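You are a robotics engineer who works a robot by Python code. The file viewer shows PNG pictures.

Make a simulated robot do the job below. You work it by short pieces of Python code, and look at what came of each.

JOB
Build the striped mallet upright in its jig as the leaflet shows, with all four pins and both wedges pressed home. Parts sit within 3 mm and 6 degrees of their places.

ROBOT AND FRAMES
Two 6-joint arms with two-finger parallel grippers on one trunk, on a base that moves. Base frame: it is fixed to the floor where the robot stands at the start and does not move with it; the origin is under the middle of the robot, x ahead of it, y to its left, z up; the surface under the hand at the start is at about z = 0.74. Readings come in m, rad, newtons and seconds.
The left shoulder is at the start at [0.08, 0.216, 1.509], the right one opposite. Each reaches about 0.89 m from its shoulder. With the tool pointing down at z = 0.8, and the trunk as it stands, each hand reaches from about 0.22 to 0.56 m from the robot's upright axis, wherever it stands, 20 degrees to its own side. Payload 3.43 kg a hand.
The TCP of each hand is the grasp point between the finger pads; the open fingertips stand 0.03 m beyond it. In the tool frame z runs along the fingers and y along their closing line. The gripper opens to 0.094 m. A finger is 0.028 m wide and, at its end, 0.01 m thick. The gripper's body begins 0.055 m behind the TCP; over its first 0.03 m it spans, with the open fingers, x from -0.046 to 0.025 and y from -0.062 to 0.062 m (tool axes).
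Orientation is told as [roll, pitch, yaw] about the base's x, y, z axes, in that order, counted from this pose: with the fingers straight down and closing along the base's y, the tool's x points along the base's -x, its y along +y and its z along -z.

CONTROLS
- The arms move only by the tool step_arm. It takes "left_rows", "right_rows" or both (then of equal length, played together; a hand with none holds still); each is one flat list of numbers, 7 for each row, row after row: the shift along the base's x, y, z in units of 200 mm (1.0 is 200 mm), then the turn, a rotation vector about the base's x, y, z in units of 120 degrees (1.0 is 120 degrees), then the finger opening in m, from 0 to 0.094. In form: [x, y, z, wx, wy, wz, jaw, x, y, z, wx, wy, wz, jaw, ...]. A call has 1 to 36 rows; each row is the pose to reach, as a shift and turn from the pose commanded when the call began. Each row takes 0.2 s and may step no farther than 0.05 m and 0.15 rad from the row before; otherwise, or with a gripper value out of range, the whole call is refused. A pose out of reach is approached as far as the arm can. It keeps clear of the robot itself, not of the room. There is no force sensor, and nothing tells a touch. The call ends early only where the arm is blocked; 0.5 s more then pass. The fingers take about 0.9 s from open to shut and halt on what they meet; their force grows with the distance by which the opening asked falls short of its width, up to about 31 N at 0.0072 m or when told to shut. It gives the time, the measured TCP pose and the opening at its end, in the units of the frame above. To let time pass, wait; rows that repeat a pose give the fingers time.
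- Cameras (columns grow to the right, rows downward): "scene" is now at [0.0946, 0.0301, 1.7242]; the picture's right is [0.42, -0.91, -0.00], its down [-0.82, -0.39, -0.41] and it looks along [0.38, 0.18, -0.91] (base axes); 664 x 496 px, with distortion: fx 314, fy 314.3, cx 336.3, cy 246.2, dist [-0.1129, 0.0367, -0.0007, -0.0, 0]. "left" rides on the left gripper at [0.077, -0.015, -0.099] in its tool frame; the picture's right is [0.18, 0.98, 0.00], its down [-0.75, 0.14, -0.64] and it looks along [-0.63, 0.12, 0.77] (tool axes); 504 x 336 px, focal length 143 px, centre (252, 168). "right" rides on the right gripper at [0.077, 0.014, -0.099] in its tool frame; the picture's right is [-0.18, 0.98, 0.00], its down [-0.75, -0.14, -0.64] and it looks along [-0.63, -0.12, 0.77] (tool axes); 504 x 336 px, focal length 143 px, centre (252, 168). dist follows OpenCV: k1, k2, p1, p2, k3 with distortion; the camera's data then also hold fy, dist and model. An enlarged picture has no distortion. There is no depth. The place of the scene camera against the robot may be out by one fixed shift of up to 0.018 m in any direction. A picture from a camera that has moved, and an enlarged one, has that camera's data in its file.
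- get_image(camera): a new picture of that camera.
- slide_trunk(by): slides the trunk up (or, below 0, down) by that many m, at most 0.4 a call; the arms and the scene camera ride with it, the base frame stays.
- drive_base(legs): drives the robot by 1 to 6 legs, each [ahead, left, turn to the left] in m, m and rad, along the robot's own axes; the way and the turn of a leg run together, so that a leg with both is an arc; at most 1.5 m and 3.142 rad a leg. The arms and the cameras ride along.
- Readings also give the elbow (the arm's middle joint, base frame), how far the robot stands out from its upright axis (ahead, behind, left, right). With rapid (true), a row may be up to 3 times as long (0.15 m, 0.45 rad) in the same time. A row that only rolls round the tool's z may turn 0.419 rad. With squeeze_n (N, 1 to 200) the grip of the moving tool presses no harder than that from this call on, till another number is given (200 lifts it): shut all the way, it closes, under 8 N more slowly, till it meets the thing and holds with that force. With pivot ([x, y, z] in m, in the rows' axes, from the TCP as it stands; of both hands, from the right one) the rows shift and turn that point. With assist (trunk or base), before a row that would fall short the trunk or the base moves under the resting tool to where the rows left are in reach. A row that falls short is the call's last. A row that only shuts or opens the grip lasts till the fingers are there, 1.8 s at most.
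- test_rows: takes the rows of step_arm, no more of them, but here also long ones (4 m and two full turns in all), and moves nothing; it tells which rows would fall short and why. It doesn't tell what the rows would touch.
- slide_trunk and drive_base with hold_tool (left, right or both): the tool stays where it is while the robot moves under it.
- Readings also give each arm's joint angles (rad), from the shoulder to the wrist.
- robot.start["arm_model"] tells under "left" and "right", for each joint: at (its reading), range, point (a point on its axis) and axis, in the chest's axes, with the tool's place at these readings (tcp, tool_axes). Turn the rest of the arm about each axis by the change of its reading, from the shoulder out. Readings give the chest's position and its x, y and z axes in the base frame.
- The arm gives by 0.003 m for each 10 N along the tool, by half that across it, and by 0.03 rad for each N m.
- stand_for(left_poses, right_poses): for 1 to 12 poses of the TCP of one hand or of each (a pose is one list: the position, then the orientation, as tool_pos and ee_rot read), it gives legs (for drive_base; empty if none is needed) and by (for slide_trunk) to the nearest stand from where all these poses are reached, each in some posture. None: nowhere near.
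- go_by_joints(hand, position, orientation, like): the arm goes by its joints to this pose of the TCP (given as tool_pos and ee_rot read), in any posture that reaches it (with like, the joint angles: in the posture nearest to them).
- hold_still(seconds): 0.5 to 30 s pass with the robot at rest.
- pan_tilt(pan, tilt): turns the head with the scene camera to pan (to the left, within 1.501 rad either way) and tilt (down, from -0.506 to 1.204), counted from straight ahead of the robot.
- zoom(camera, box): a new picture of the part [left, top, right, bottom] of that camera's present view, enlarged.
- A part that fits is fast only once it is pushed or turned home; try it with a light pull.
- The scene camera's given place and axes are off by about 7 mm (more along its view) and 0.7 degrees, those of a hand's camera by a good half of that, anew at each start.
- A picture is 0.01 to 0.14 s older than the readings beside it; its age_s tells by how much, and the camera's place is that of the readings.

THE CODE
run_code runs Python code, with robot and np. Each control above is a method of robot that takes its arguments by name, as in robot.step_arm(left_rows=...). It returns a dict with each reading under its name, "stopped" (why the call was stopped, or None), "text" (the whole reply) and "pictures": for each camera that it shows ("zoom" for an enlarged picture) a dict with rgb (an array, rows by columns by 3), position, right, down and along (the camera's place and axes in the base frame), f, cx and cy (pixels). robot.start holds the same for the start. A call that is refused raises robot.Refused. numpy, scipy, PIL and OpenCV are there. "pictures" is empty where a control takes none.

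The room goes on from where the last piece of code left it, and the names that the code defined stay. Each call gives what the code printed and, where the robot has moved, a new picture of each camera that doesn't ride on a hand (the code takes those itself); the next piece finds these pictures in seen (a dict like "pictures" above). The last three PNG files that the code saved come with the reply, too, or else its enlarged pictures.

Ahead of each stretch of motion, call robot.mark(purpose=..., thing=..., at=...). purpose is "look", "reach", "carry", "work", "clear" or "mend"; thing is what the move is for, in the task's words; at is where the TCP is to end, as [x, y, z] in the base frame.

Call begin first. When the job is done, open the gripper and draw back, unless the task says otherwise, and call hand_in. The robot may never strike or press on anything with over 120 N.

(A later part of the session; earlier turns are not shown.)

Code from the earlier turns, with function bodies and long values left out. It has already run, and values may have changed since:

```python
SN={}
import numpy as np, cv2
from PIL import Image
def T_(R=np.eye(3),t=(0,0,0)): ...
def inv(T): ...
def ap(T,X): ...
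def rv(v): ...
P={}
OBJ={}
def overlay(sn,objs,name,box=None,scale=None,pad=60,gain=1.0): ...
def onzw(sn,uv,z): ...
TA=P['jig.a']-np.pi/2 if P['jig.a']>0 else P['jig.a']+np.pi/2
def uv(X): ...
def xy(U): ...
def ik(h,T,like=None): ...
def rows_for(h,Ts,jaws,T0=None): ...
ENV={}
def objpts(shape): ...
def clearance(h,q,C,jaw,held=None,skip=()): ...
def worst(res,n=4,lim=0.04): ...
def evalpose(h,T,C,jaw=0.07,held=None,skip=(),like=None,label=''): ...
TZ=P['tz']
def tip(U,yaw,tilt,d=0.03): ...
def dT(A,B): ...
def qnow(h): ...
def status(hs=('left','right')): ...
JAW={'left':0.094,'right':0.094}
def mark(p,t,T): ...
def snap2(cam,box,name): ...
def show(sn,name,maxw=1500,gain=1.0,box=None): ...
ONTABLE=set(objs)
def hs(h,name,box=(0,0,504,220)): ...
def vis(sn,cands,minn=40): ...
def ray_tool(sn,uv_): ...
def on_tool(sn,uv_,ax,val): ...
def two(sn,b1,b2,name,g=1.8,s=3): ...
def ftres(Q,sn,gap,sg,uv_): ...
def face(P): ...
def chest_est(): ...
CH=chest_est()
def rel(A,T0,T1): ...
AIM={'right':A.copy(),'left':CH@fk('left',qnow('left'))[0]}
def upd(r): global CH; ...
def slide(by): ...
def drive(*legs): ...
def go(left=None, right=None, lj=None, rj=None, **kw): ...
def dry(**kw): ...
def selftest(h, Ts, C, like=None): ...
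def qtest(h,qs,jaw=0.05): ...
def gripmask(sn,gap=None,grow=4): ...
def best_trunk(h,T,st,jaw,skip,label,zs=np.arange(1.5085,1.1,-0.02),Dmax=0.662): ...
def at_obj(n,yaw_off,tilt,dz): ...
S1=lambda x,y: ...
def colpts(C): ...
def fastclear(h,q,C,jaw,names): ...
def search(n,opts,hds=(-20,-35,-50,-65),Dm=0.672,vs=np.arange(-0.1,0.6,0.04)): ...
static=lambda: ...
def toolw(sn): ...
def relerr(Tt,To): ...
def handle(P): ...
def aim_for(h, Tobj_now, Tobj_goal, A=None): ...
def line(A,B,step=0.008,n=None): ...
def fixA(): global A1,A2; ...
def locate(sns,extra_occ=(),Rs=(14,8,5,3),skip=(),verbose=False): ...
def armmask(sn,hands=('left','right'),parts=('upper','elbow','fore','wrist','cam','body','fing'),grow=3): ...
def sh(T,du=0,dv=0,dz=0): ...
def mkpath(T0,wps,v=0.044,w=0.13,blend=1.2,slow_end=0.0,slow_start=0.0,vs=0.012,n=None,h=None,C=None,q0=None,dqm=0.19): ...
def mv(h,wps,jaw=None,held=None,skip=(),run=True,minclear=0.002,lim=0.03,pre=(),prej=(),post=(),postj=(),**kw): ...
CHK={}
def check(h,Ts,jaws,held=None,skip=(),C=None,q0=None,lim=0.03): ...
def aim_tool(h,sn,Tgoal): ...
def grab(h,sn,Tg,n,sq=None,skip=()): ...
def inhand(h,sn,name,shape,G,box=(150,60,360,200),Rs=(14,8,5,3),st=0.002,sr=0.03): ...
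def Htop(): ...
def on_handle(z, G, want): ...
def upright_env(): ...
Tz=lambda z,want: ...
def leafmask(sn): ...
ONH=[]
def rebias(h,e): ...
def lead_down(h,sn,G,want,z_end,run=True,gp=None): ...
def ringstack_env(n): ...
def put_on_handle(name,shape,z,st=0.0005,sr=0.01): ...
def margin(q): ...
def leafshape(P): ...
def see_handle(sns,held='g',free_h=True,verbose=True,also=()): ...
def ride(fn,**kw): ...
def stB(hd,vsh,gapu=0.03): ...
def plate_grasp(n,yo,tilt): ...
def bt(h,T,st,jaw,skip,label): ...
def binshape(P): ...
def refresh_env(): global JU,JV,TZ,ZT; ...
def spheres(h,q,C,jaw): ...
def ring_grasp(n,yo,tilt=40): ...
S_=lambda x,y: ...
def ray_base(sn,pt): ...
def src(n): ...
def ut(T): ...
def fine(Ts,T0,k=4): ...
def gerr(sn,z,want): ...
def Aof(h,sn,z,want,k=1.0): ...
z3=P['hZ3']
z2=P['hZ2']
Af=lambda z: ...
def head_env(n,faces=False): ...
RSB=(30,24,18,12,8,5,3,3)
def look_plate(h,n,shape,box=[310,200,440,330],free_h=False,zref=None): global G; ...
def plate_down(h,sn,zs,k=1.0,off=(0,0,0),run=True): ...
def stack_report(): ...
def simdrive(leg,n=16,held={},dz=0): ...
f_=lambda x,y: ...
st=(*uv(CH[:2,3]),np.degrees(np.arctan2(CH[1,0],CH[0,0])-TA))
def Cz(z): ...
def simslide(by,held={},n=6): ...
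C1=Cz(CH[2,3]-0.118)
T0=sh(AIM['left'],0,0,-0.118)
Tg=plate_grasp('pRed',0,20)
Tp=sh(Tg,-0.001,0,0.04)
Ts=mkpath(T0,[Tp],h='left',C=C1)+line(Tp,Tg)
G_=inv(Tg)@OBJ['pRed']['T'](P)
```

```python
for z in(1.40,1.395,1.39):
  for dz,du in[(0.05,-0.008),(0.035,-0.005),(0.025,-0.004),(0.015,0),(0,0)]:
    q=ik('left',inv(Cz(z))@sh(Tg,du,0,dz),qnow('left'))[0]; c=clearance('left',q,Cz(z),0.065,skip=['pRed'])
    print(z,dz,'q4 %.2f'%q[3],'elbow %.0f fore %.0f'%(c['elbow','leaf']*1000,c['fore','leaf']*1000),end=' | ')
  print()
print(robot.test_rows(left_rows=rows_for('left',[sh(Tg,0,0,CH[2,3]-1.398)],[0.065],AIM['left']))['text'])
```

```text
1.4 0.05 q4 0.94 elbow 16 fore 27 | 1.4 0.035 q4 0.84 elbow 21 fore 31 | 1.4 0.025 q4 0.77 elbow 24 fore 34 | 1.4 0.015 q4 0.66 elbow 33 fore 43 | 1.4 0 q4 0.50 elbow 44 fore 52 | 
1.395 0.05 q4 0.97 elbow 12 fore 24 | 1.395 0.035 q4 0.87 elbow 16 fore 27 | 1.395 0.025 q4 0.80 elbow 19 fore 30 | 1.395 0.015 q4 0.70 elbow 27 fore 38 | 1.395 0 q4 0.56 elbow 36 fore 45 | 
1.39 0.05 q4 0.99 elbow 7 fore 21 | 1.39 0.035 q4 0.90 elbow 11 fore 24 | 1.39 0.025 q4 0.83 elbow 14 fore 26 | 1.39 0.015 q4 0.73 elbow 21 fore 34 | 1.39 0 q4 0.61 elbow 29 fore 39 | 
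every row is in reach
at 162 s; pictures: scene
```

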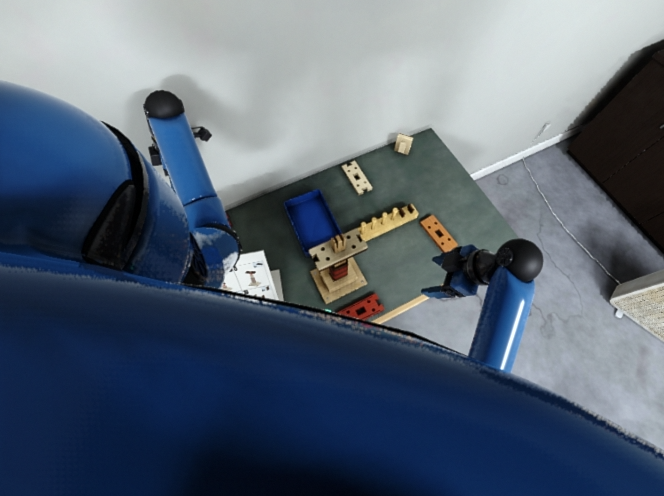

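```python
def armov(sn,file,box,gain=1.3):
    p=SN[sn]; old=p.pop('mask',None); armmask(sn,grow=0); m=p['mask']; im=(255*(p['rgb']/255.)**(1/gain)).astype(np.uint8).copy()
    e=cv2.morphologyEx(m,cv2.MORPH_GRADIENT,np.ones((3,3),np.uint8))>0; im[e]=[255,255,0]
    if old is not None: p['mask']=old
    im=im[box[1]:box[3],box[0]:box[2]]; s=min(1400/im.shape[1],1200/im.shape[0]); Image.fromarray(im).resize((int(im.shape[1]*s),int(im.shape[0]*s)),Image.LANCZOS).save(file)
armov('s40','a.png',[800,500,1800,1800])
hs('right','r40',box=(0,0,504,336)); show('r40','b.png',gain=1.3)
```

```text
r40 scale 0.4960 (2016, 3024, 3)
at 162 s; pictures: a.png, b.png
```

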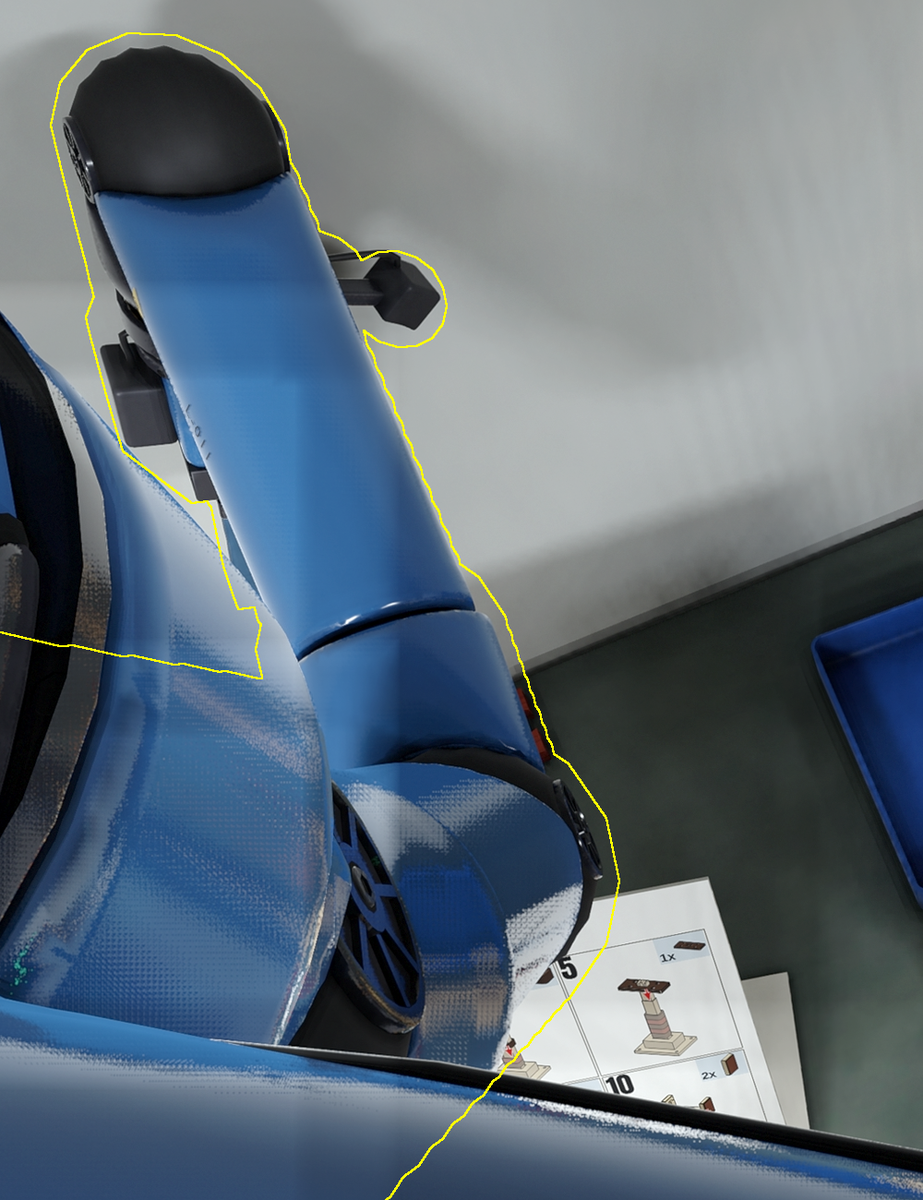

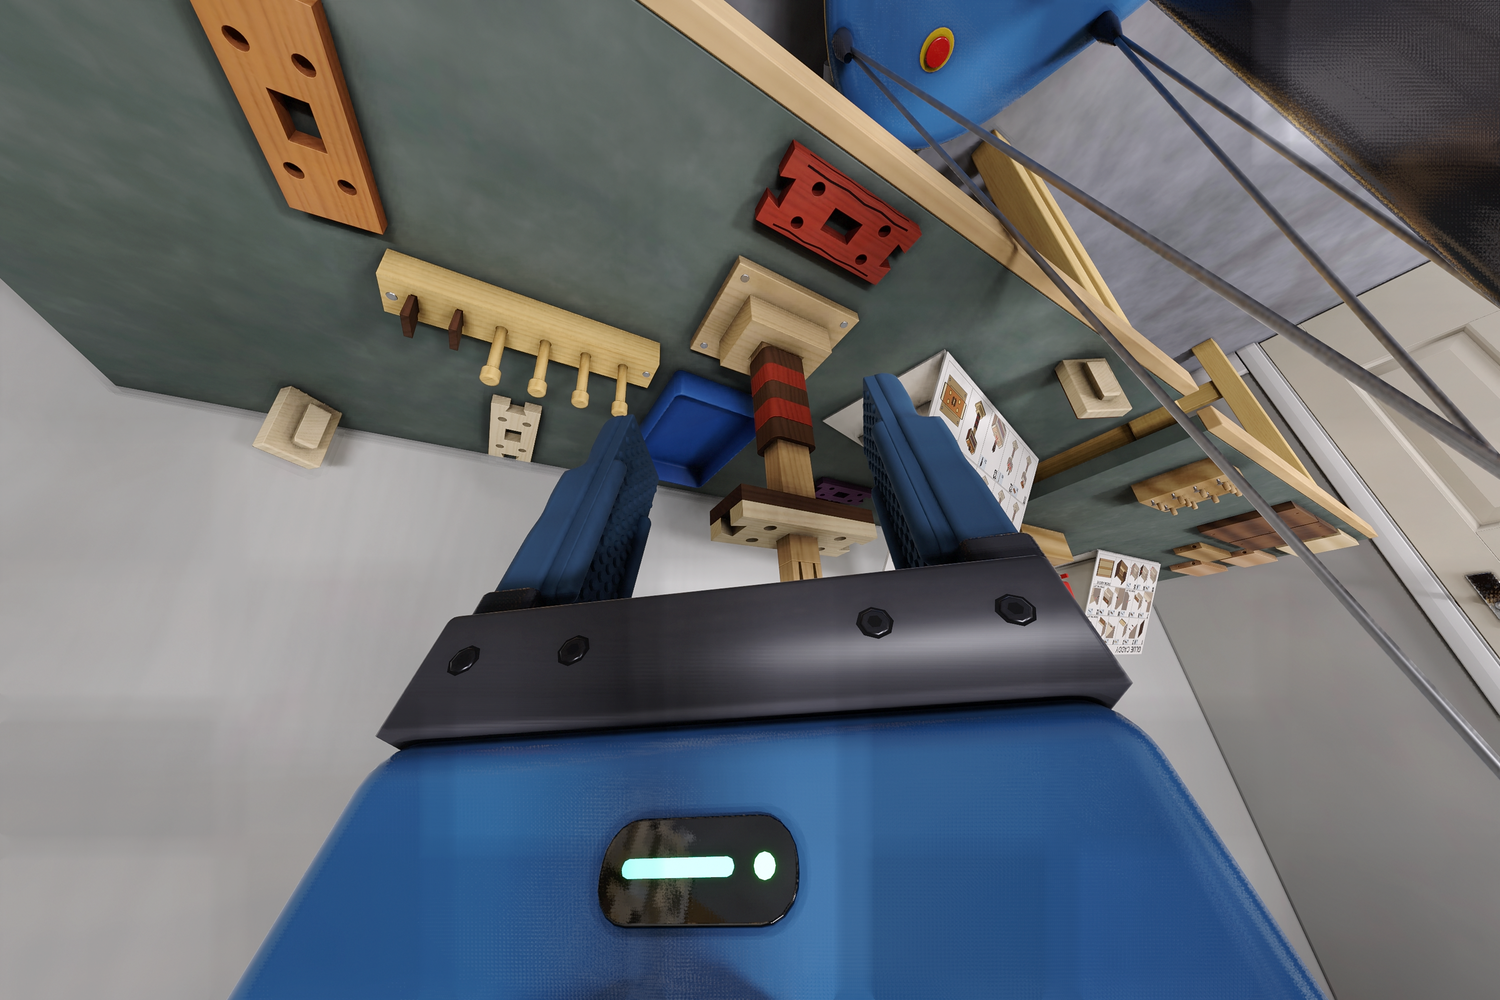

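```python
dzt=CH[2,3]-1.398
Tp=sh(Tg,-0.003,0,0.022); T1=sh(Tp,0,0,dzt)
mark('reach','red plate',Tg)
mv('left',[sh(T1,-0.012,0,0.06),T1],lim=0.06)
print(CH[2,3]); assert simslide(-dzt)>0.005
slide(-dzt); status()
hs('left','l41'); locate(['l41'],['leaf']); print('tool',uv(dT(toolw('l41'),Tp)[:3]),dT(toolw('l41'),Tp)[3:])
overlay('l41',['pRed','pPur'],'a.png',box=[700,0,2400,1300],gain=1.4)
hs('right','r41',box=(150,0,504,220)); show('r41','b.png',gain=1.3)
```

```text
left 7 rows; margin 0.09 j5 @0 dq 0.18 Dmax 0.660 qend [ 0.87  0.55  0.75 -0.36 -1.33  1.67] | fing-wall:8@6 body-wall:12@6 wrist-wall:19@6 fore-wall:21@6 cam-wall:23@6
every row is in reach
left t 164.1 end - aim [ 1.2  3.1 -0.8  1.3 -2.8  1.5] gap 0.066
1.5084
slide -0.11120000000000019 lfing-wall:6 lbody-wall:10 lfing-pRed:11 lfing-pPur:14 lwrist-wall:18 lfore-wall:20 lcam-wall:21 lelbow-leaf:24
t 166.1 base uv [0.0695 0.2481] hd -50.37 chest [-0.0147, 0.257, 1.3971]
left uvz [0.8054 0.3915 0.7967] gap 0.066 q [ 0.878  0.557  0.745 -0.361 -1.319  1.672] read-fk [ 0.2  1.8  0.1 -0.5 -1.9  2.1]
right uvz [ 0.2434 -0.095   0.9553] gap 0.0739 q [-0.159 -0.105  2.136  0.457 -1.92  -1.23 ] read-fk [ 0.3 -1.   0.6 -0.1 -0.9 -1.5]
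l41 jit [ 0.0216  0.0104 -0.1758  0.6547 -0.0918  0.2064] n 925
tool [ 2.222   2.5224 -0.5   ] [ 0.3 -2.8  2. ]
l41 box [700, 0, 2400, 1300] scale 0.824
r41 scale 0.7062 (1320, 2124, 3)
at 166 s; pictures: scene, a.png, b.png
```

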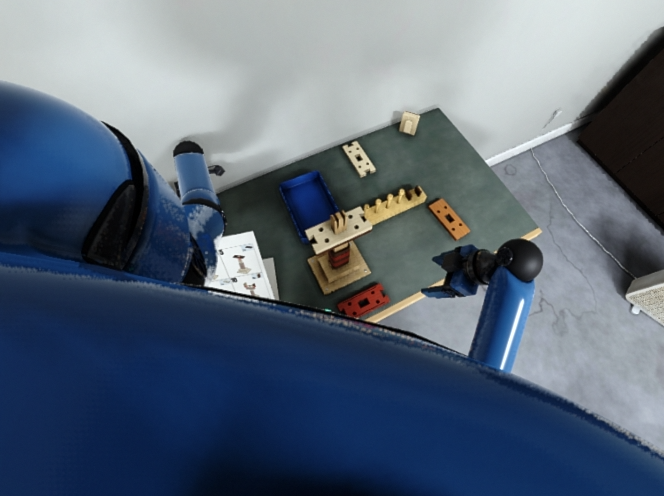

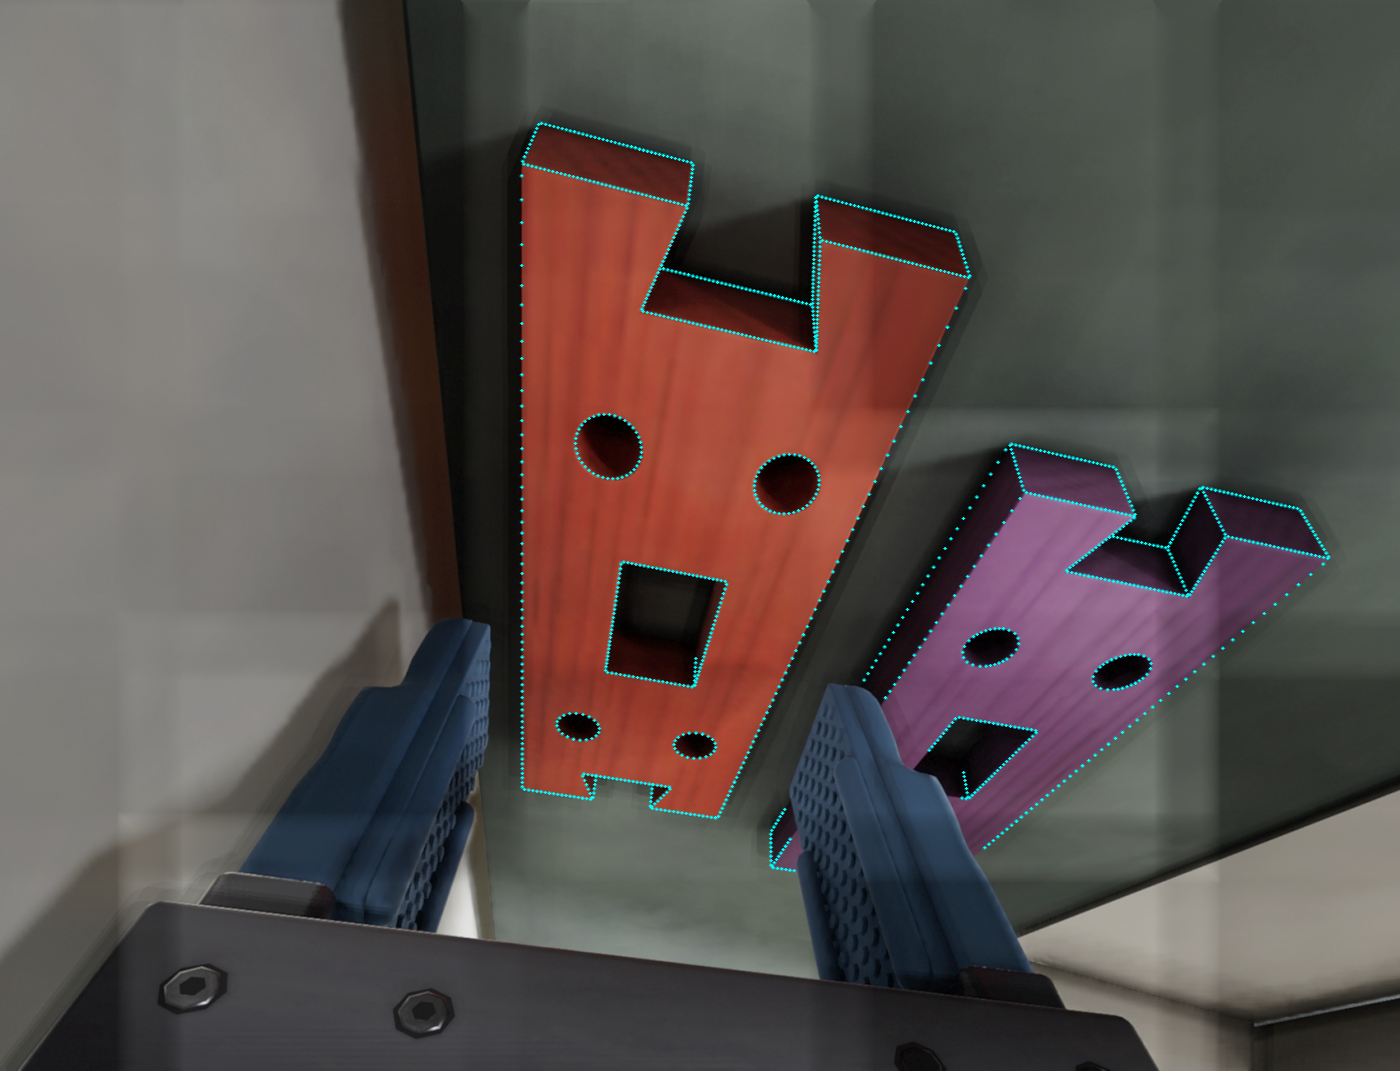

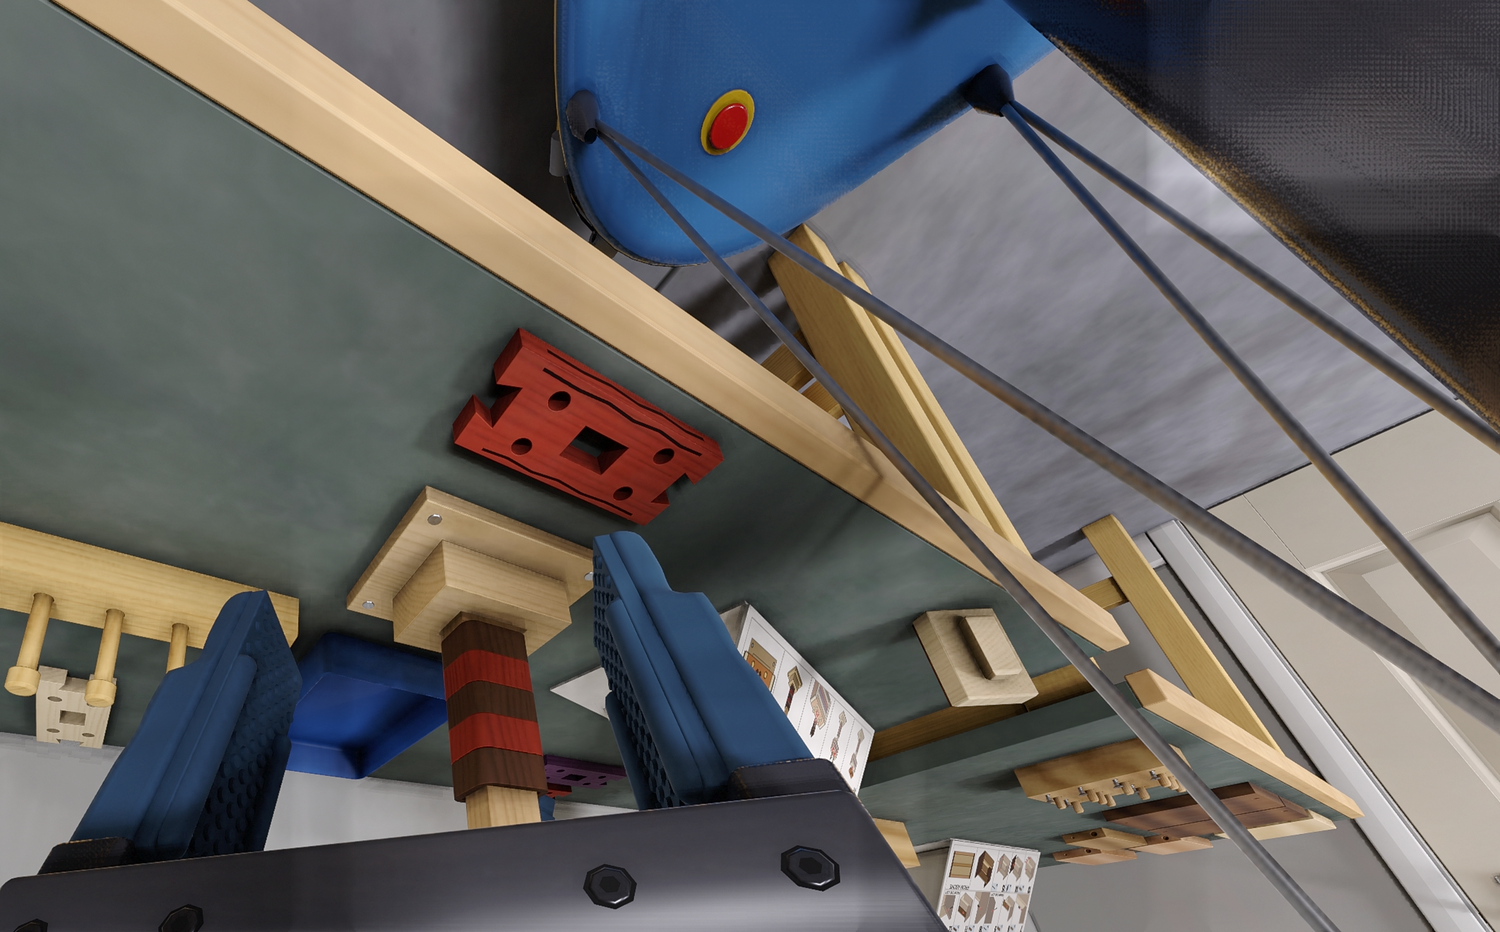

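```python
Ag=sh(aim_tool('left','l41',Tg),-0.0006,0,0.0003); print(uv(dT(Ag,AIM['left'])[:3]))
Ts=line(AIM['left'],Ag,n=4)
assert check('left',Ts,[0.066]*9,skip=['pRed'],lim=0.05) and dry(left=Ts)
go(left=Ts+[Ag],lj=[0.066]*4+[0.0],squeeze_n=25)
ONTABLE.discard('pRed'); ENV.pop('pRed',None); G=inv(Tg)@OBJ['pRed']['T'](P)
G=inhand('left','l42','g','dplate',G,box=(120,20,400,210),Rs=RSB,st=0.004)
overlay('l42',['g'],'a.png',gain=1.3); status()
```

```text
[  0.1811  -2.5937 -21.2   ]
left 4 rows; margin 0.52 j3 @3 dq 0.06 Dmax 0.674 qend [ 0.88  0.62  0.55 -0.38 -1.2   1.72] | fing-table:3@3 fing-wall:5@3 fing-pPur:9@3 body-wall:9@3 wrist-wall:16@3 fore-wall:18@3 cam-wall:20@3
every row is in reach
left t 168.3 end - aim [ 1.7 -0.5  0.7 -4.1  1.2 -1. ] gap 0.0573
l42/g:558,0.33
in hand (array([ 0.71, -0.12, -0.53]), array([-0.14, -0.59,  0.01]))
l42 box [520, 90, 1236, 1017] scale 1.187
t 168.3 base uv [0.0695 0.2481] hd -50.37 chest [-0.0146, 0.2571, 1.3971]
left uvz [0.807  0.3879 0.7762] gap 0.0573 q [ 0.874  0.627  0.548 -0.372 -1.204  1.719] read-fk [ 1.1 -0.1  0.2 -1.5  0.7  0.8]
right uvz [ 0.2435 -0.095   0.9549] gap 0.0739 q [-0.159 -0.105  2.135  0.457 -1.918 -1.23 ] read-fk [-0.2 -0.9  0.4  0.8  1.4  0.1]
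at 168 s; pictures: scene, a.png
```

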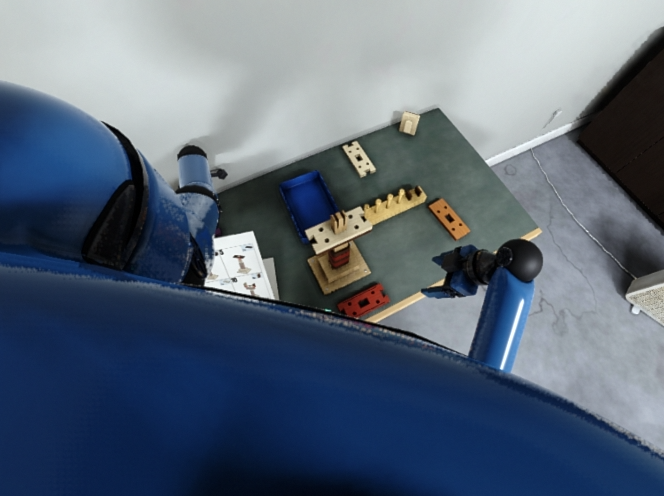

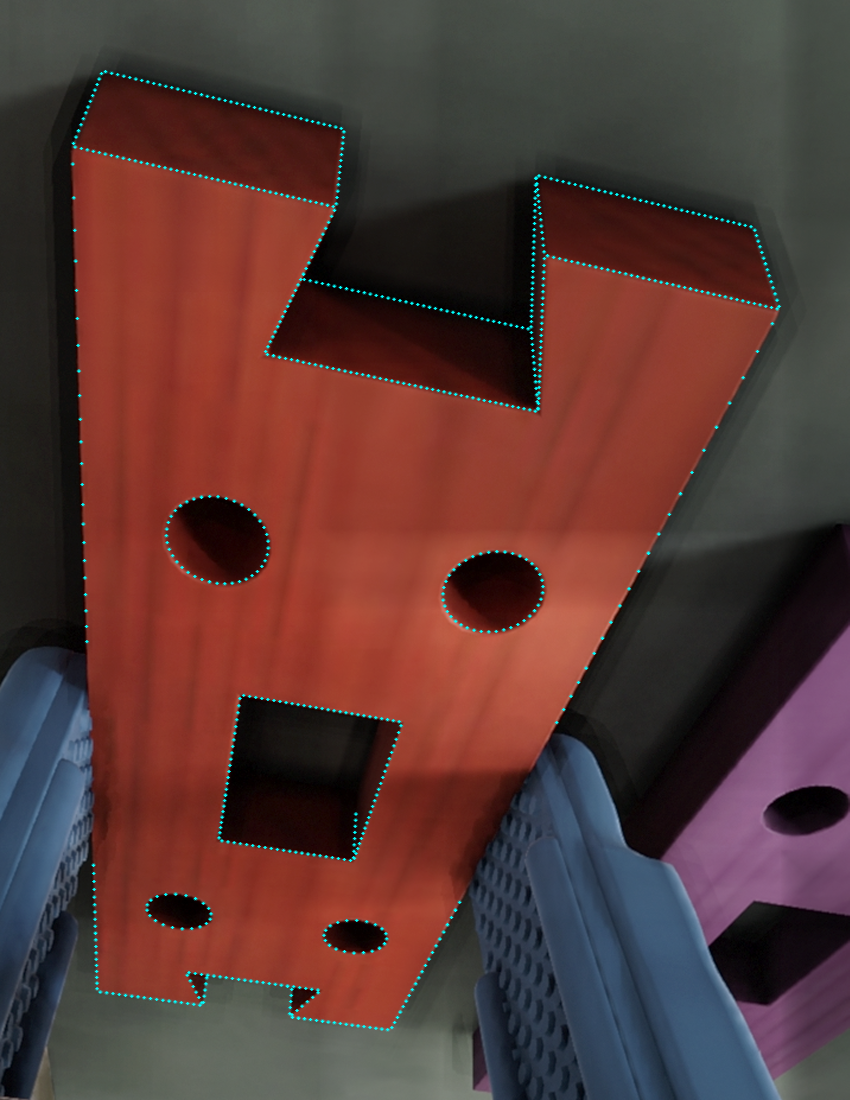

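```python
want=[0,-1,0]; gp=ap(G,objpts('dplate'))
mark('carry','red plate',Tz(z2+0.028,want))
slide(1.5085-CH[2,3]); status()
Ta=Tz(z3+0.008,want); A=AIM['left']
wps=[tip([0.765,0.35,0.95],75,21),tip([0.68,0.20,1.06],10,22),tip([0.54,0.095,1.085],-55,22),sh(Ta,0.012,0.003,0.011),Ta]
Ts,js=mv('left',wps,held=gp,run=False,slow_end=0.012,lim=0.06)
check('left',fine(Ts,A),[0.057]*200,gp,lim=0.06)
```

```text
t 170.2 base uv [0.0695 0.2481] hd -50.37 chest [-0.0135, 0.2574, 1.5089]
left uvz [0.807  0.3873 0.8879] gap 0.0573 q [ 0.871  0.625  0.555 -0.375 -1.211  1.723] read-fk [-0.4 -0.  -1.8  2.9  0.7 -0.5]
right uvz [ 0.244  -0.0946  1.0663] gap 0.0739 q [-0.159 -0.105  2.136  0.457 -1.92  -1.23 ] read-fk [-0.4 -0.5 -0.6 -0.7  1.2 -0.7]
left 29 rows; margin 0.10 j5 @26 dq 0.19 Dmax 0.671 qend [-0.01 -0.24  2.39  0.22 -1.87 -0.58] | held-tenon:8@28 body-wall:10@0 fing-wall:10@0 wrist-wall:17@0 fore-wall:19@0 fing-tenon:21@27 cam-wall:22@0
every row is in reach
left 116 rows; margin 0.10 j5 @107 dq 0.05 Dmax 0.674 qend [-0.01 -0.24  2.39  0.22 -1.87 -0.58] | held-tenon:8@115 body-wall:8@0 fing-wall:9@0 wrist-wall:15@0 fore-wall:17@0 cam-wall:20@0 fing-tenon:20@109
at 170 s; pictures: scene
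```

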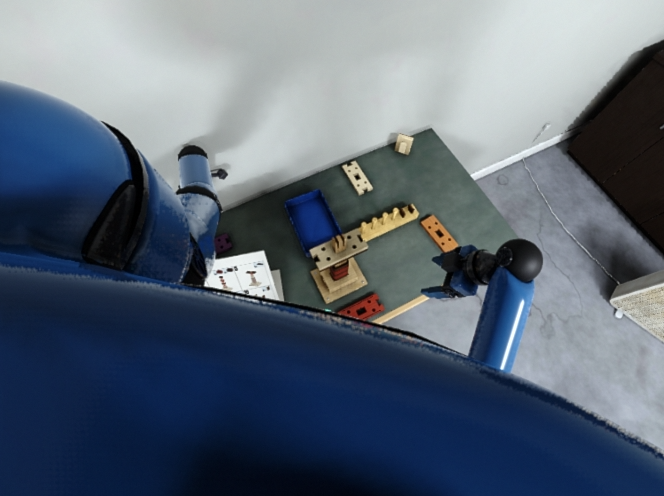

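```python
go(left=Ts)
look_plate('left',43,'dplate',box=[280,190,410,320])
```

```text
left t 176.4 end - aim [-1.2  0.6 -0.6  3.5 -0.1 -0.6] gap 0.0573
l43/g:571,0.52
in hand (array([ 0.03, -0.07, -0.07]), array([0.05, 0.2 , 0.01]))
l43 jit [-0.0069 -0.6088  0.0345  0.3551  0.1683  0.2527] n 662
s43 jit [-0.4385  4.8917 -0.1243 -0.5747  0.5225  2.1814] n 960
l43/H:49,0.41 l43/pl1:80,0.15 l43/pl2:232,0.55 s43/H:25,1.40 s43/ring1:45,0.17 s43/ring2:26,0.09 s43/ring3:44,0.48 s43/ring4:23,0.13 s43/ring5:67,0.50 s43/pl1:126,0.14 s43/pl2:187,0.17
hand cam (array([-0.34,  2.06,  7.13]), array([ 0.33, -0.07, -0.03]))
s43/gw:173,0.23
scene [-0.44  1.86  7.17] tool-aim [-0.278   1.9932 -0.8   ]
l43 box [1239, 0, 1955, 1136] scale 0.968
s43 box [116, 84, 599, 740] scale 1.677
at 176 s; pictures: scene, a.png, b.png
```

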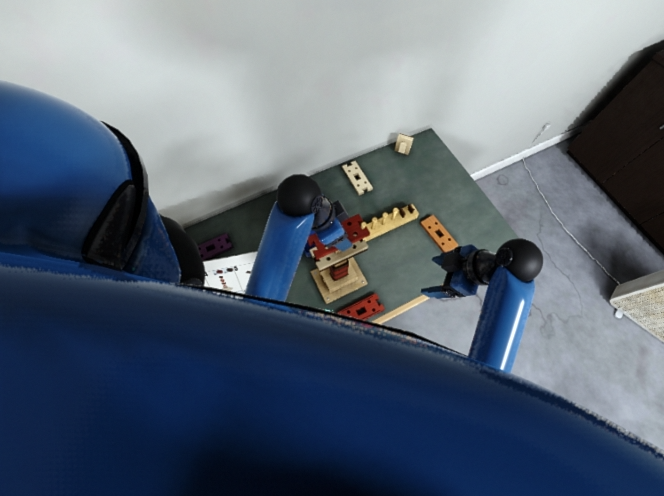

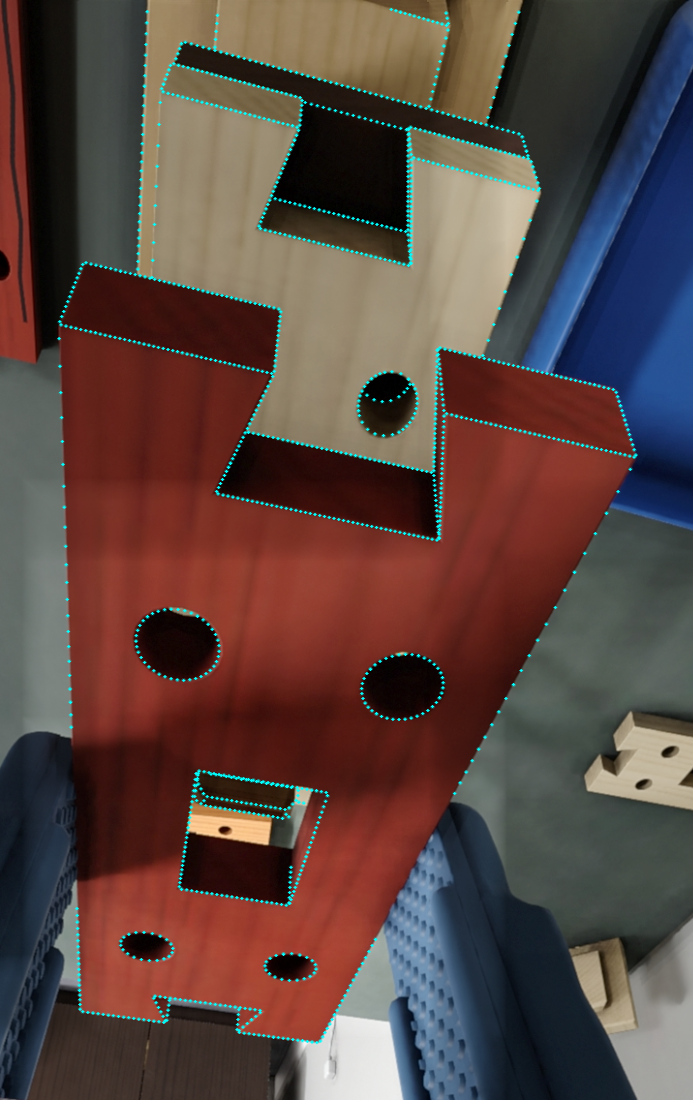

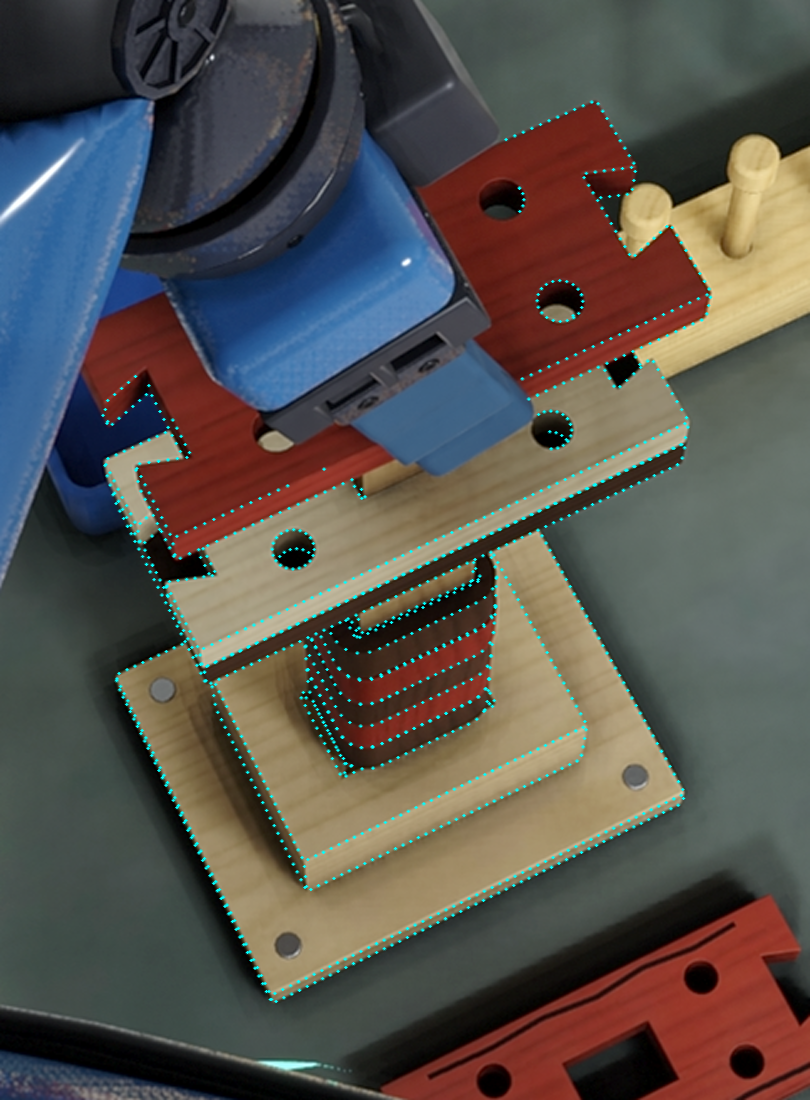

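```python
plate_down('left','l43',z2+0.028-0.0006,k=0.85)
def seated(h,n,shape,zs):
    a=h[0]+str(n); hs(h,a,box=(0,0,504,220)); G1=inhand(h,a,'g',shape,G,Rs=(14,8,5,3))
    see_handle([a],free_h=False,verbose=False); print('vs seat',gerr(a,zs,want)); print('tool-aim',uv(dT(toolw(a),AIM[h])[:3]))
    overlay(a,['g','H','jig']+ONH,'a.png',gain=1.3)
seated('left',44,'dplate',z2+0.028)
```

```text
left 9 rows; margin 0.15 j5 @0 dq 0.06 Dmax 0.370 qend [-0.01 -0.31  2.22  0.21 -1.64 -0.63] | fing-tenon:18@8
every row is in reach
left t 178.4 end - aim [-0.4 -0.3  0.9  2.3  1.2 -0.3] gap 0.0573
l44/g:495,0.42
in hand (array([ 0.03,  0.03, -0.16]), array([-0.03, -0.06, -0.01]))
l44 jit [-0.0586 -0.3731 -0.2242  0.357   0.341   0.8807] n 743
handle (array([-0.02, -0.22,  0.77]), array([0.11, 0.06, 0.02])) top uv [0.4331 0.0656 1.0527]
vs seat (array([-0.04, -0.44,  0.51]), array([-0.12,  0.15,  0.03]))
tool-aim [-0.1853  1.3288  0.4   ]
l44 box [1240, 0, 1955, 1212] scale 0.908
at 178 s; pictures: scene, a.png
```

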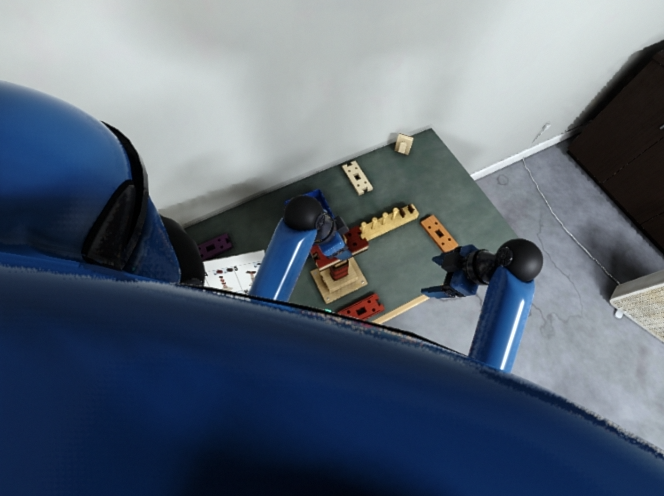

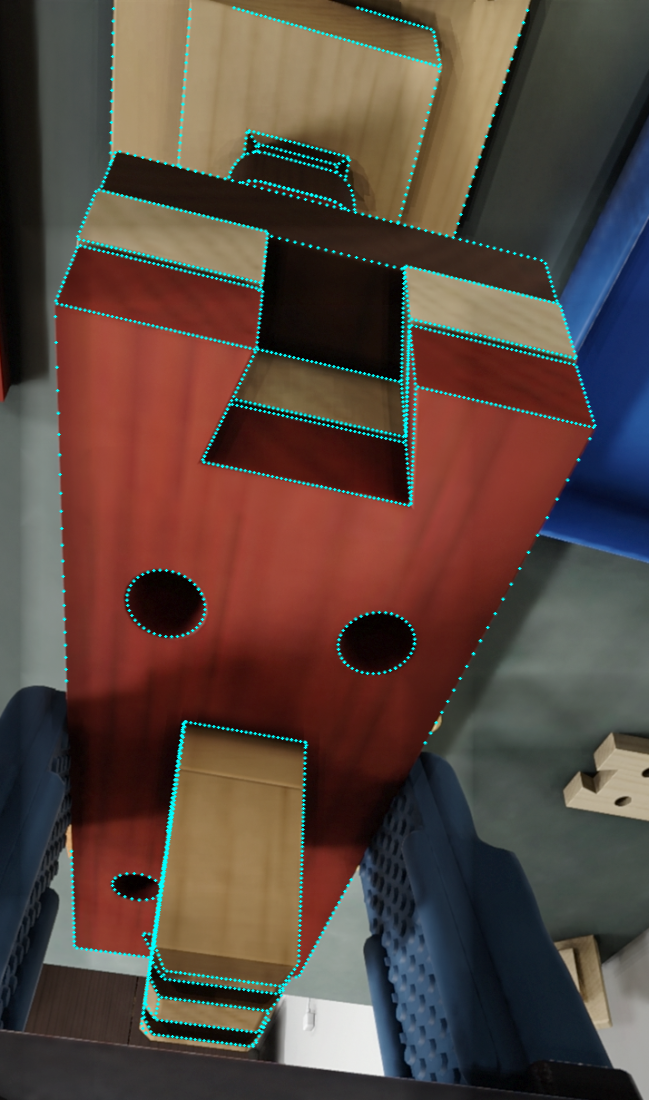

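```python
head_env(3); put_on_handle('pl3','dplate',z2+0.028)
Tg=plate_grasp('pPur',0,20)
for z in(1.5085,1.49,1.48,1.47,1.46): evalpose('left',Tg,Cz(z),0.07,skip=['pPur'],label='%.3f'%z,like=np.array([.8,.5,0,1,-.3,-1.2,1.7]))
A=sh(AIM['left'],0,0,-0.0003)
b1=sh(A,0,0.006,0.068)
dzt=CH[2,3]-1.47
Tp=sh(Tg,0,0,0.025); T1=sh(Tp,0,0,dzt)
wps=[tip([0.54,0.095,1.085],-55,22),tip([0.66,0.21,1.05],10,22),tip([0.725,0.37,0.93],75,21),T1]
Ts1,_=mv('left',[b1],pre=[A],prej=[0.072],run=False)
Ts2=mkpath(b1,wps,h='left',q0=CHK['q']); check('left',fine(Ts1+Ts2,A,2),[0.072]*200,lim=0.06)
```

```text
1.508 OUT OF REACH D=0.696
1.490 q [ 0.93  0.52  0.38 -0.44 -0.93  1.79] D 0.682 margin 0.35(j3) fing-table:3
1.480 q [ 0.93  0.45  0.56 -0.41 -1.03  1.74] D 0.674 margin 0.52(j3) fing-table:3 fore-leaf:32 elbow-leaf:33
1.470 q [ 0.93  0.4   0.67 -0.39 -1.09  1.71] D 0.666 margin 0.60(j2) fing-table:3 elbow-leaf:20 fore-leaf:20
1.460 q [ 0.93  0.37  0.76 -0.38 -1.15  1.69] D 0.659 margin 0.57(j2) fing-table:3 elbow-leaf:9 fore-leaf:9
left 5 rows; margin 0.13 j5 @4 dq 0.08 Dmax 0.370 qend [ 0.   -0.25  2.4   0.23 -1.87 -0.59] | fing-head:7@0 fing-tenon:26@0
every row is in reach
left 66 rows; margin 0.13 j5 @9 dq 0.10 Dmax 0.648 qend [ 0.93  0.34  0.87 -0.37 -1.22  1.66] | fing-head:7@0 fing-tenon:17@13 body-tenon:30@0 fing-shaft:38@0 fing-leafback:44@65 wrist-tenon:51@0 fing-pPur:53@65
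at 178 s; pictures: scene
```

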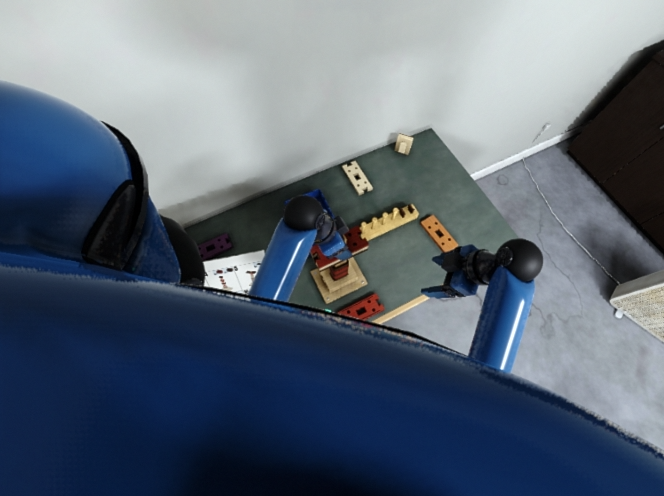

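```python
T1=sh(Tg,-0.001,-0.001,0.029)
wps=[tip([0.54,0.095,1.085],-55,22),tip([0.66,0.21,1.05],10,22),tip([0.725,0.38,0.90],80,21),T1]
Ts2=mkpath(b1,wps,h='left',q0=ik('left',inv(CH)@b1,qnow('left'))[0],slow_end=0.015); assert check('left',fine(Ts1+Ts2,A,2),[0.072]*200,lim=0.06) and CHK['min']>0.005
mark('clear','red plate',b1); mv('left',[b1],pre=[A],prej=[0.072])
mark('reach','purple plate',Tg); mv('left',wps,slow_end=0.015)
hs('left','l45'); locate(['l45'],['leaf']); print('tool',uv(dT(toolw('l45'),Tg)[:3]),dT(toolw('l45'),Tg)[3:])
overlay('l45',['pPur'],'a.png',box=[700,0,2400,1300],gain=1.4)
snap2('scene',[280,190,410,320],'s45'); see_handle(['s45'],held=None); stack_report(); overlay('s45',['H','jig']+ONH,'b.png',gain=1.3); print(CH[2,3])
```

```text
left 68 rows; margin 0.13 j5 @9 dq 0.10 Dmax 0.673 qend [ 0.93  0.44  0.58 -0.41 -1.04  1.74] | fing-head:7@0 fing-tenon:17@13 fing-pPur:19@67 body-tenon:30@0 fing-table:32@67 fing-shaft:38@0 fing-leafback:43@67
left 5 rows; margin 0.13 j5 @4 dq 0.08 Dmax 0.370 qend [ 0.   -0.25  2.4   0.23 -1.87 -0.59] | fing-head:7@0 fing-tenon:26@0
every row is in reach
left t 180.4 end - aim [-0.5  0.4 -0.2  2.3 -0.2 -0. ] gap 0.0722
left 29 rows; margin 0.14 j5 @0 dq 0.19 Dmax 0.673 qend [ 0.93  0.44  0.58 -0.41 -1.04  1.74] | fing-tenon:17@1 fing-pPur:19@28
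every row is in reach
left t 186.6 end - aim [-0.3 -1.2 -0.6 -1.1 -1.4  1. ] gap 0.0722
l45 jit [ 1.0439 -0.214   0.5209  0.4711  0.2493  0.7962] n 554
tool [-2.8215 -2.1094 27.9   ] [-1.6 -0.9  0.9]
l45 box [700, 0, 2400, 1300] scale 0.824
s45 jit [-0.5095  4.9093  0.0777 -0.5525  0.5293  2.3111] n 973
s45/H:110,0.43 s45/ring1:45,0.14 s45/ring2:44,0.11 s45/ring3:42,0.43 s45/ring4:37,0.11 s45/ring5:69,0.33 s45/pl1:115,0.12 s45/pl2:163,0.15 s45/pl3:318,0.23
handle (array([-0.05, -0.1 ,  0.76]), array([ 0.22, -0.08,  0.01])) top uv [0.4336 0.0648 1.0527]
pl1 (array([ -0.06,  -0.04, 215.24]), array([-0.08,  0.2 , -0.03]))
pl2 (array([  0.42,   0.05, 229.2 ]), array([0.21, 0.04, 0.1 ]))
pl3 (array([ -0.07,   0.17, 243.29]), array([0.02, 0.01, 0.05]))
s45 box [116, 154, 589, 742] scale 1.871
1.508257142857143
at 187 s; pictures: scene, a.png, b.png
```

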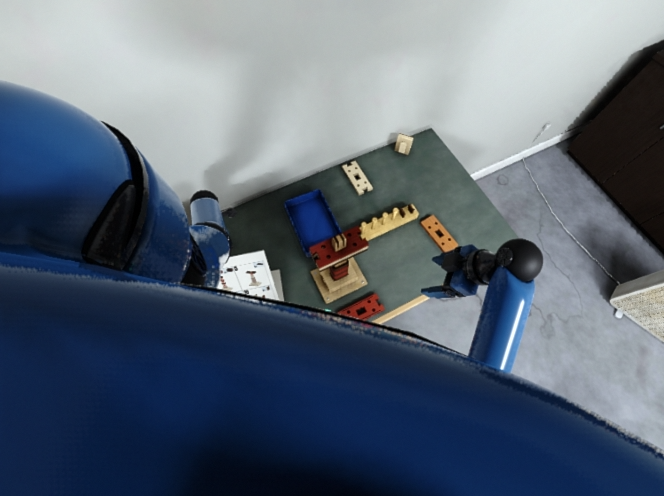

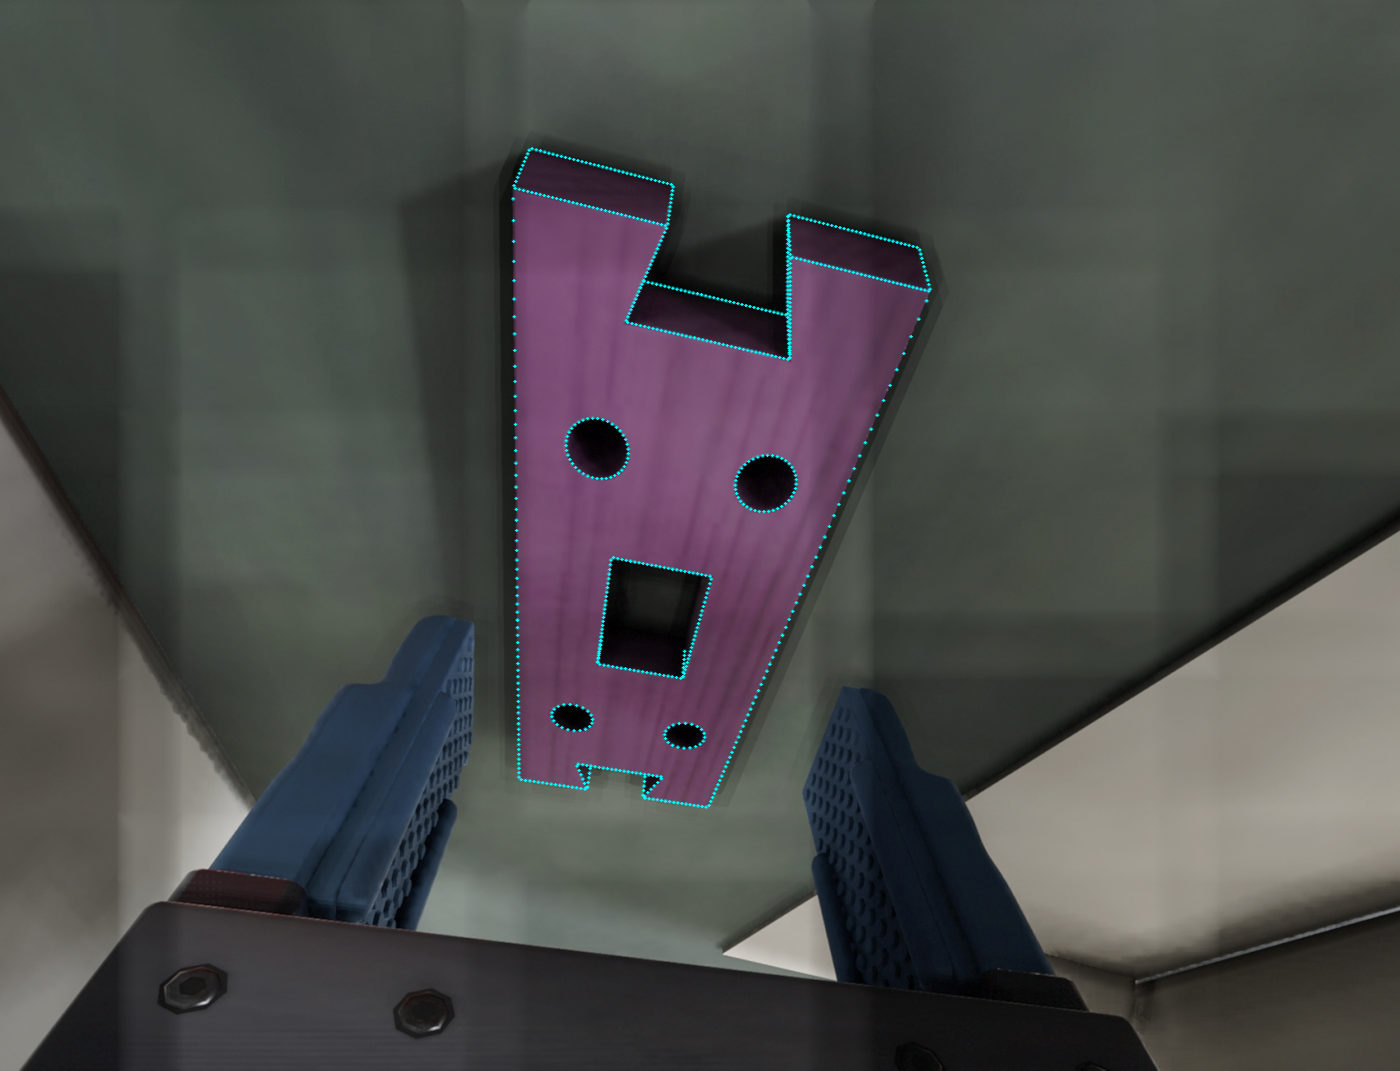

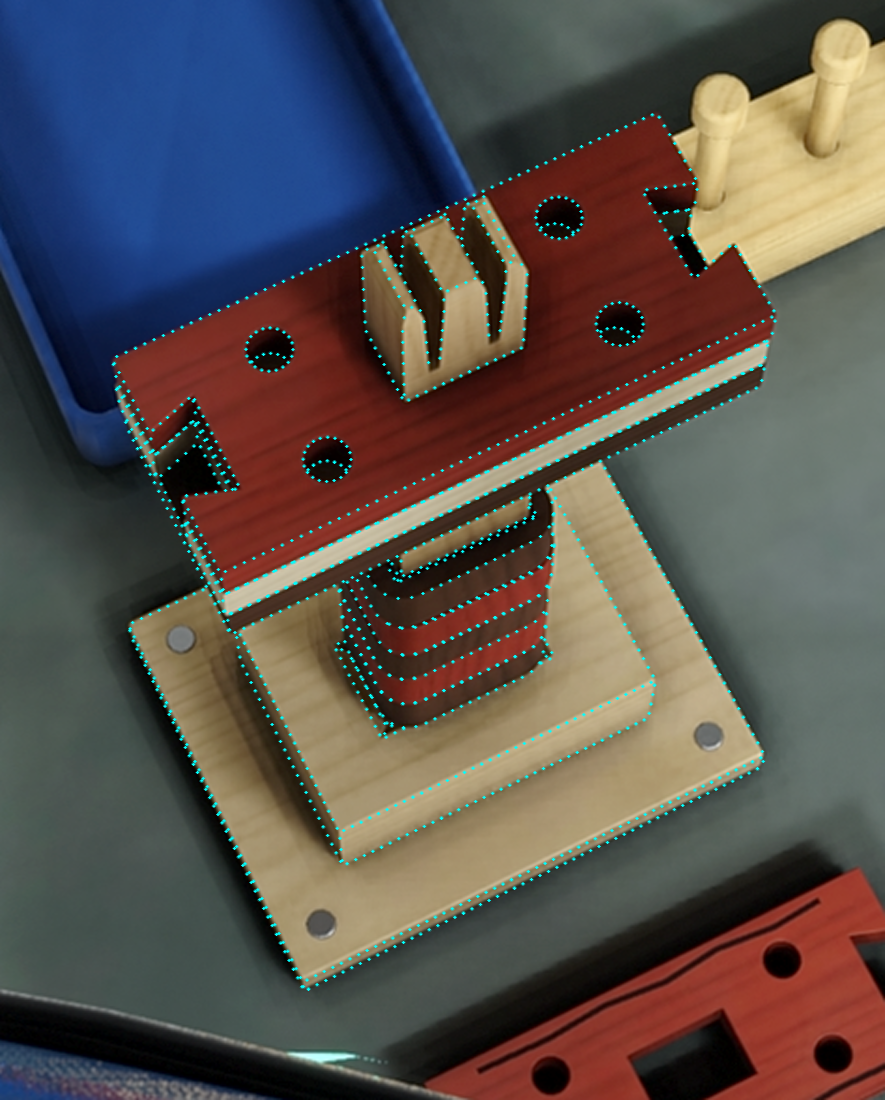

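```python
assert simslide(-0.0276)>0.002
slide(-0.0276)
Ag=sh(AIM['left'],0.002,0.0015,0)
go(left=[Ag,Ag],lj=[0.072,0.0],squeeze_n=25)
ONTABLE.discard('pPur'); ENV.pop('pPur',None); G=inv(Tg)@OBJ['pPur']['T'](P)
G=inhand('left','l46','g','dplate',G,box=(120,20,400,210),Rs=RSB,st=0.004)
overlay('l46',['g'],'a.png',gain=1.3); status()
```

```text
slide -0.0276 lfing-table:4 lfing-pPur:5 lfore-leaf:30 lelbow-leaf:32 lfing-leafback:43 lbody-leafback:52 lbody-pPur:66 lwrist-leafback:72
left t 188.6 end - aim [ 0.7  0.5  0.6  1.1 -0.9 -0.8] gap 0.0572
l46/g:542,0.42
in hand (array([ 0.74, -0.1 , -0.94]), array([-0.12, -0.17, -0.01]))
l46 box [521, 90, 1235, 1014] scale 1.190
t 188.6 base uv [0.0695 0.2481] hd -50.37 chest [-0.0137, 0.2578, 1.4803]
left uvz [0.7238 0.4141 0.7767] gap 0.0572 q [ 0.93   0.44   0.576 -0.407 -1.035  1.738] read-fk [-1.6 -0.6 -0.5 -0.4  1.3  1.6]
right uvz [ 0.2436 -0.0944  1.0385] gap 0.0739 q [-0.159 -0.106  2.136  0.457 -1.92  -1.23 ] read-fk [-0.5 -1.6  1.3  0.4 -0.3 -0.7]
at 189 s; pictures: scene, a.png
```

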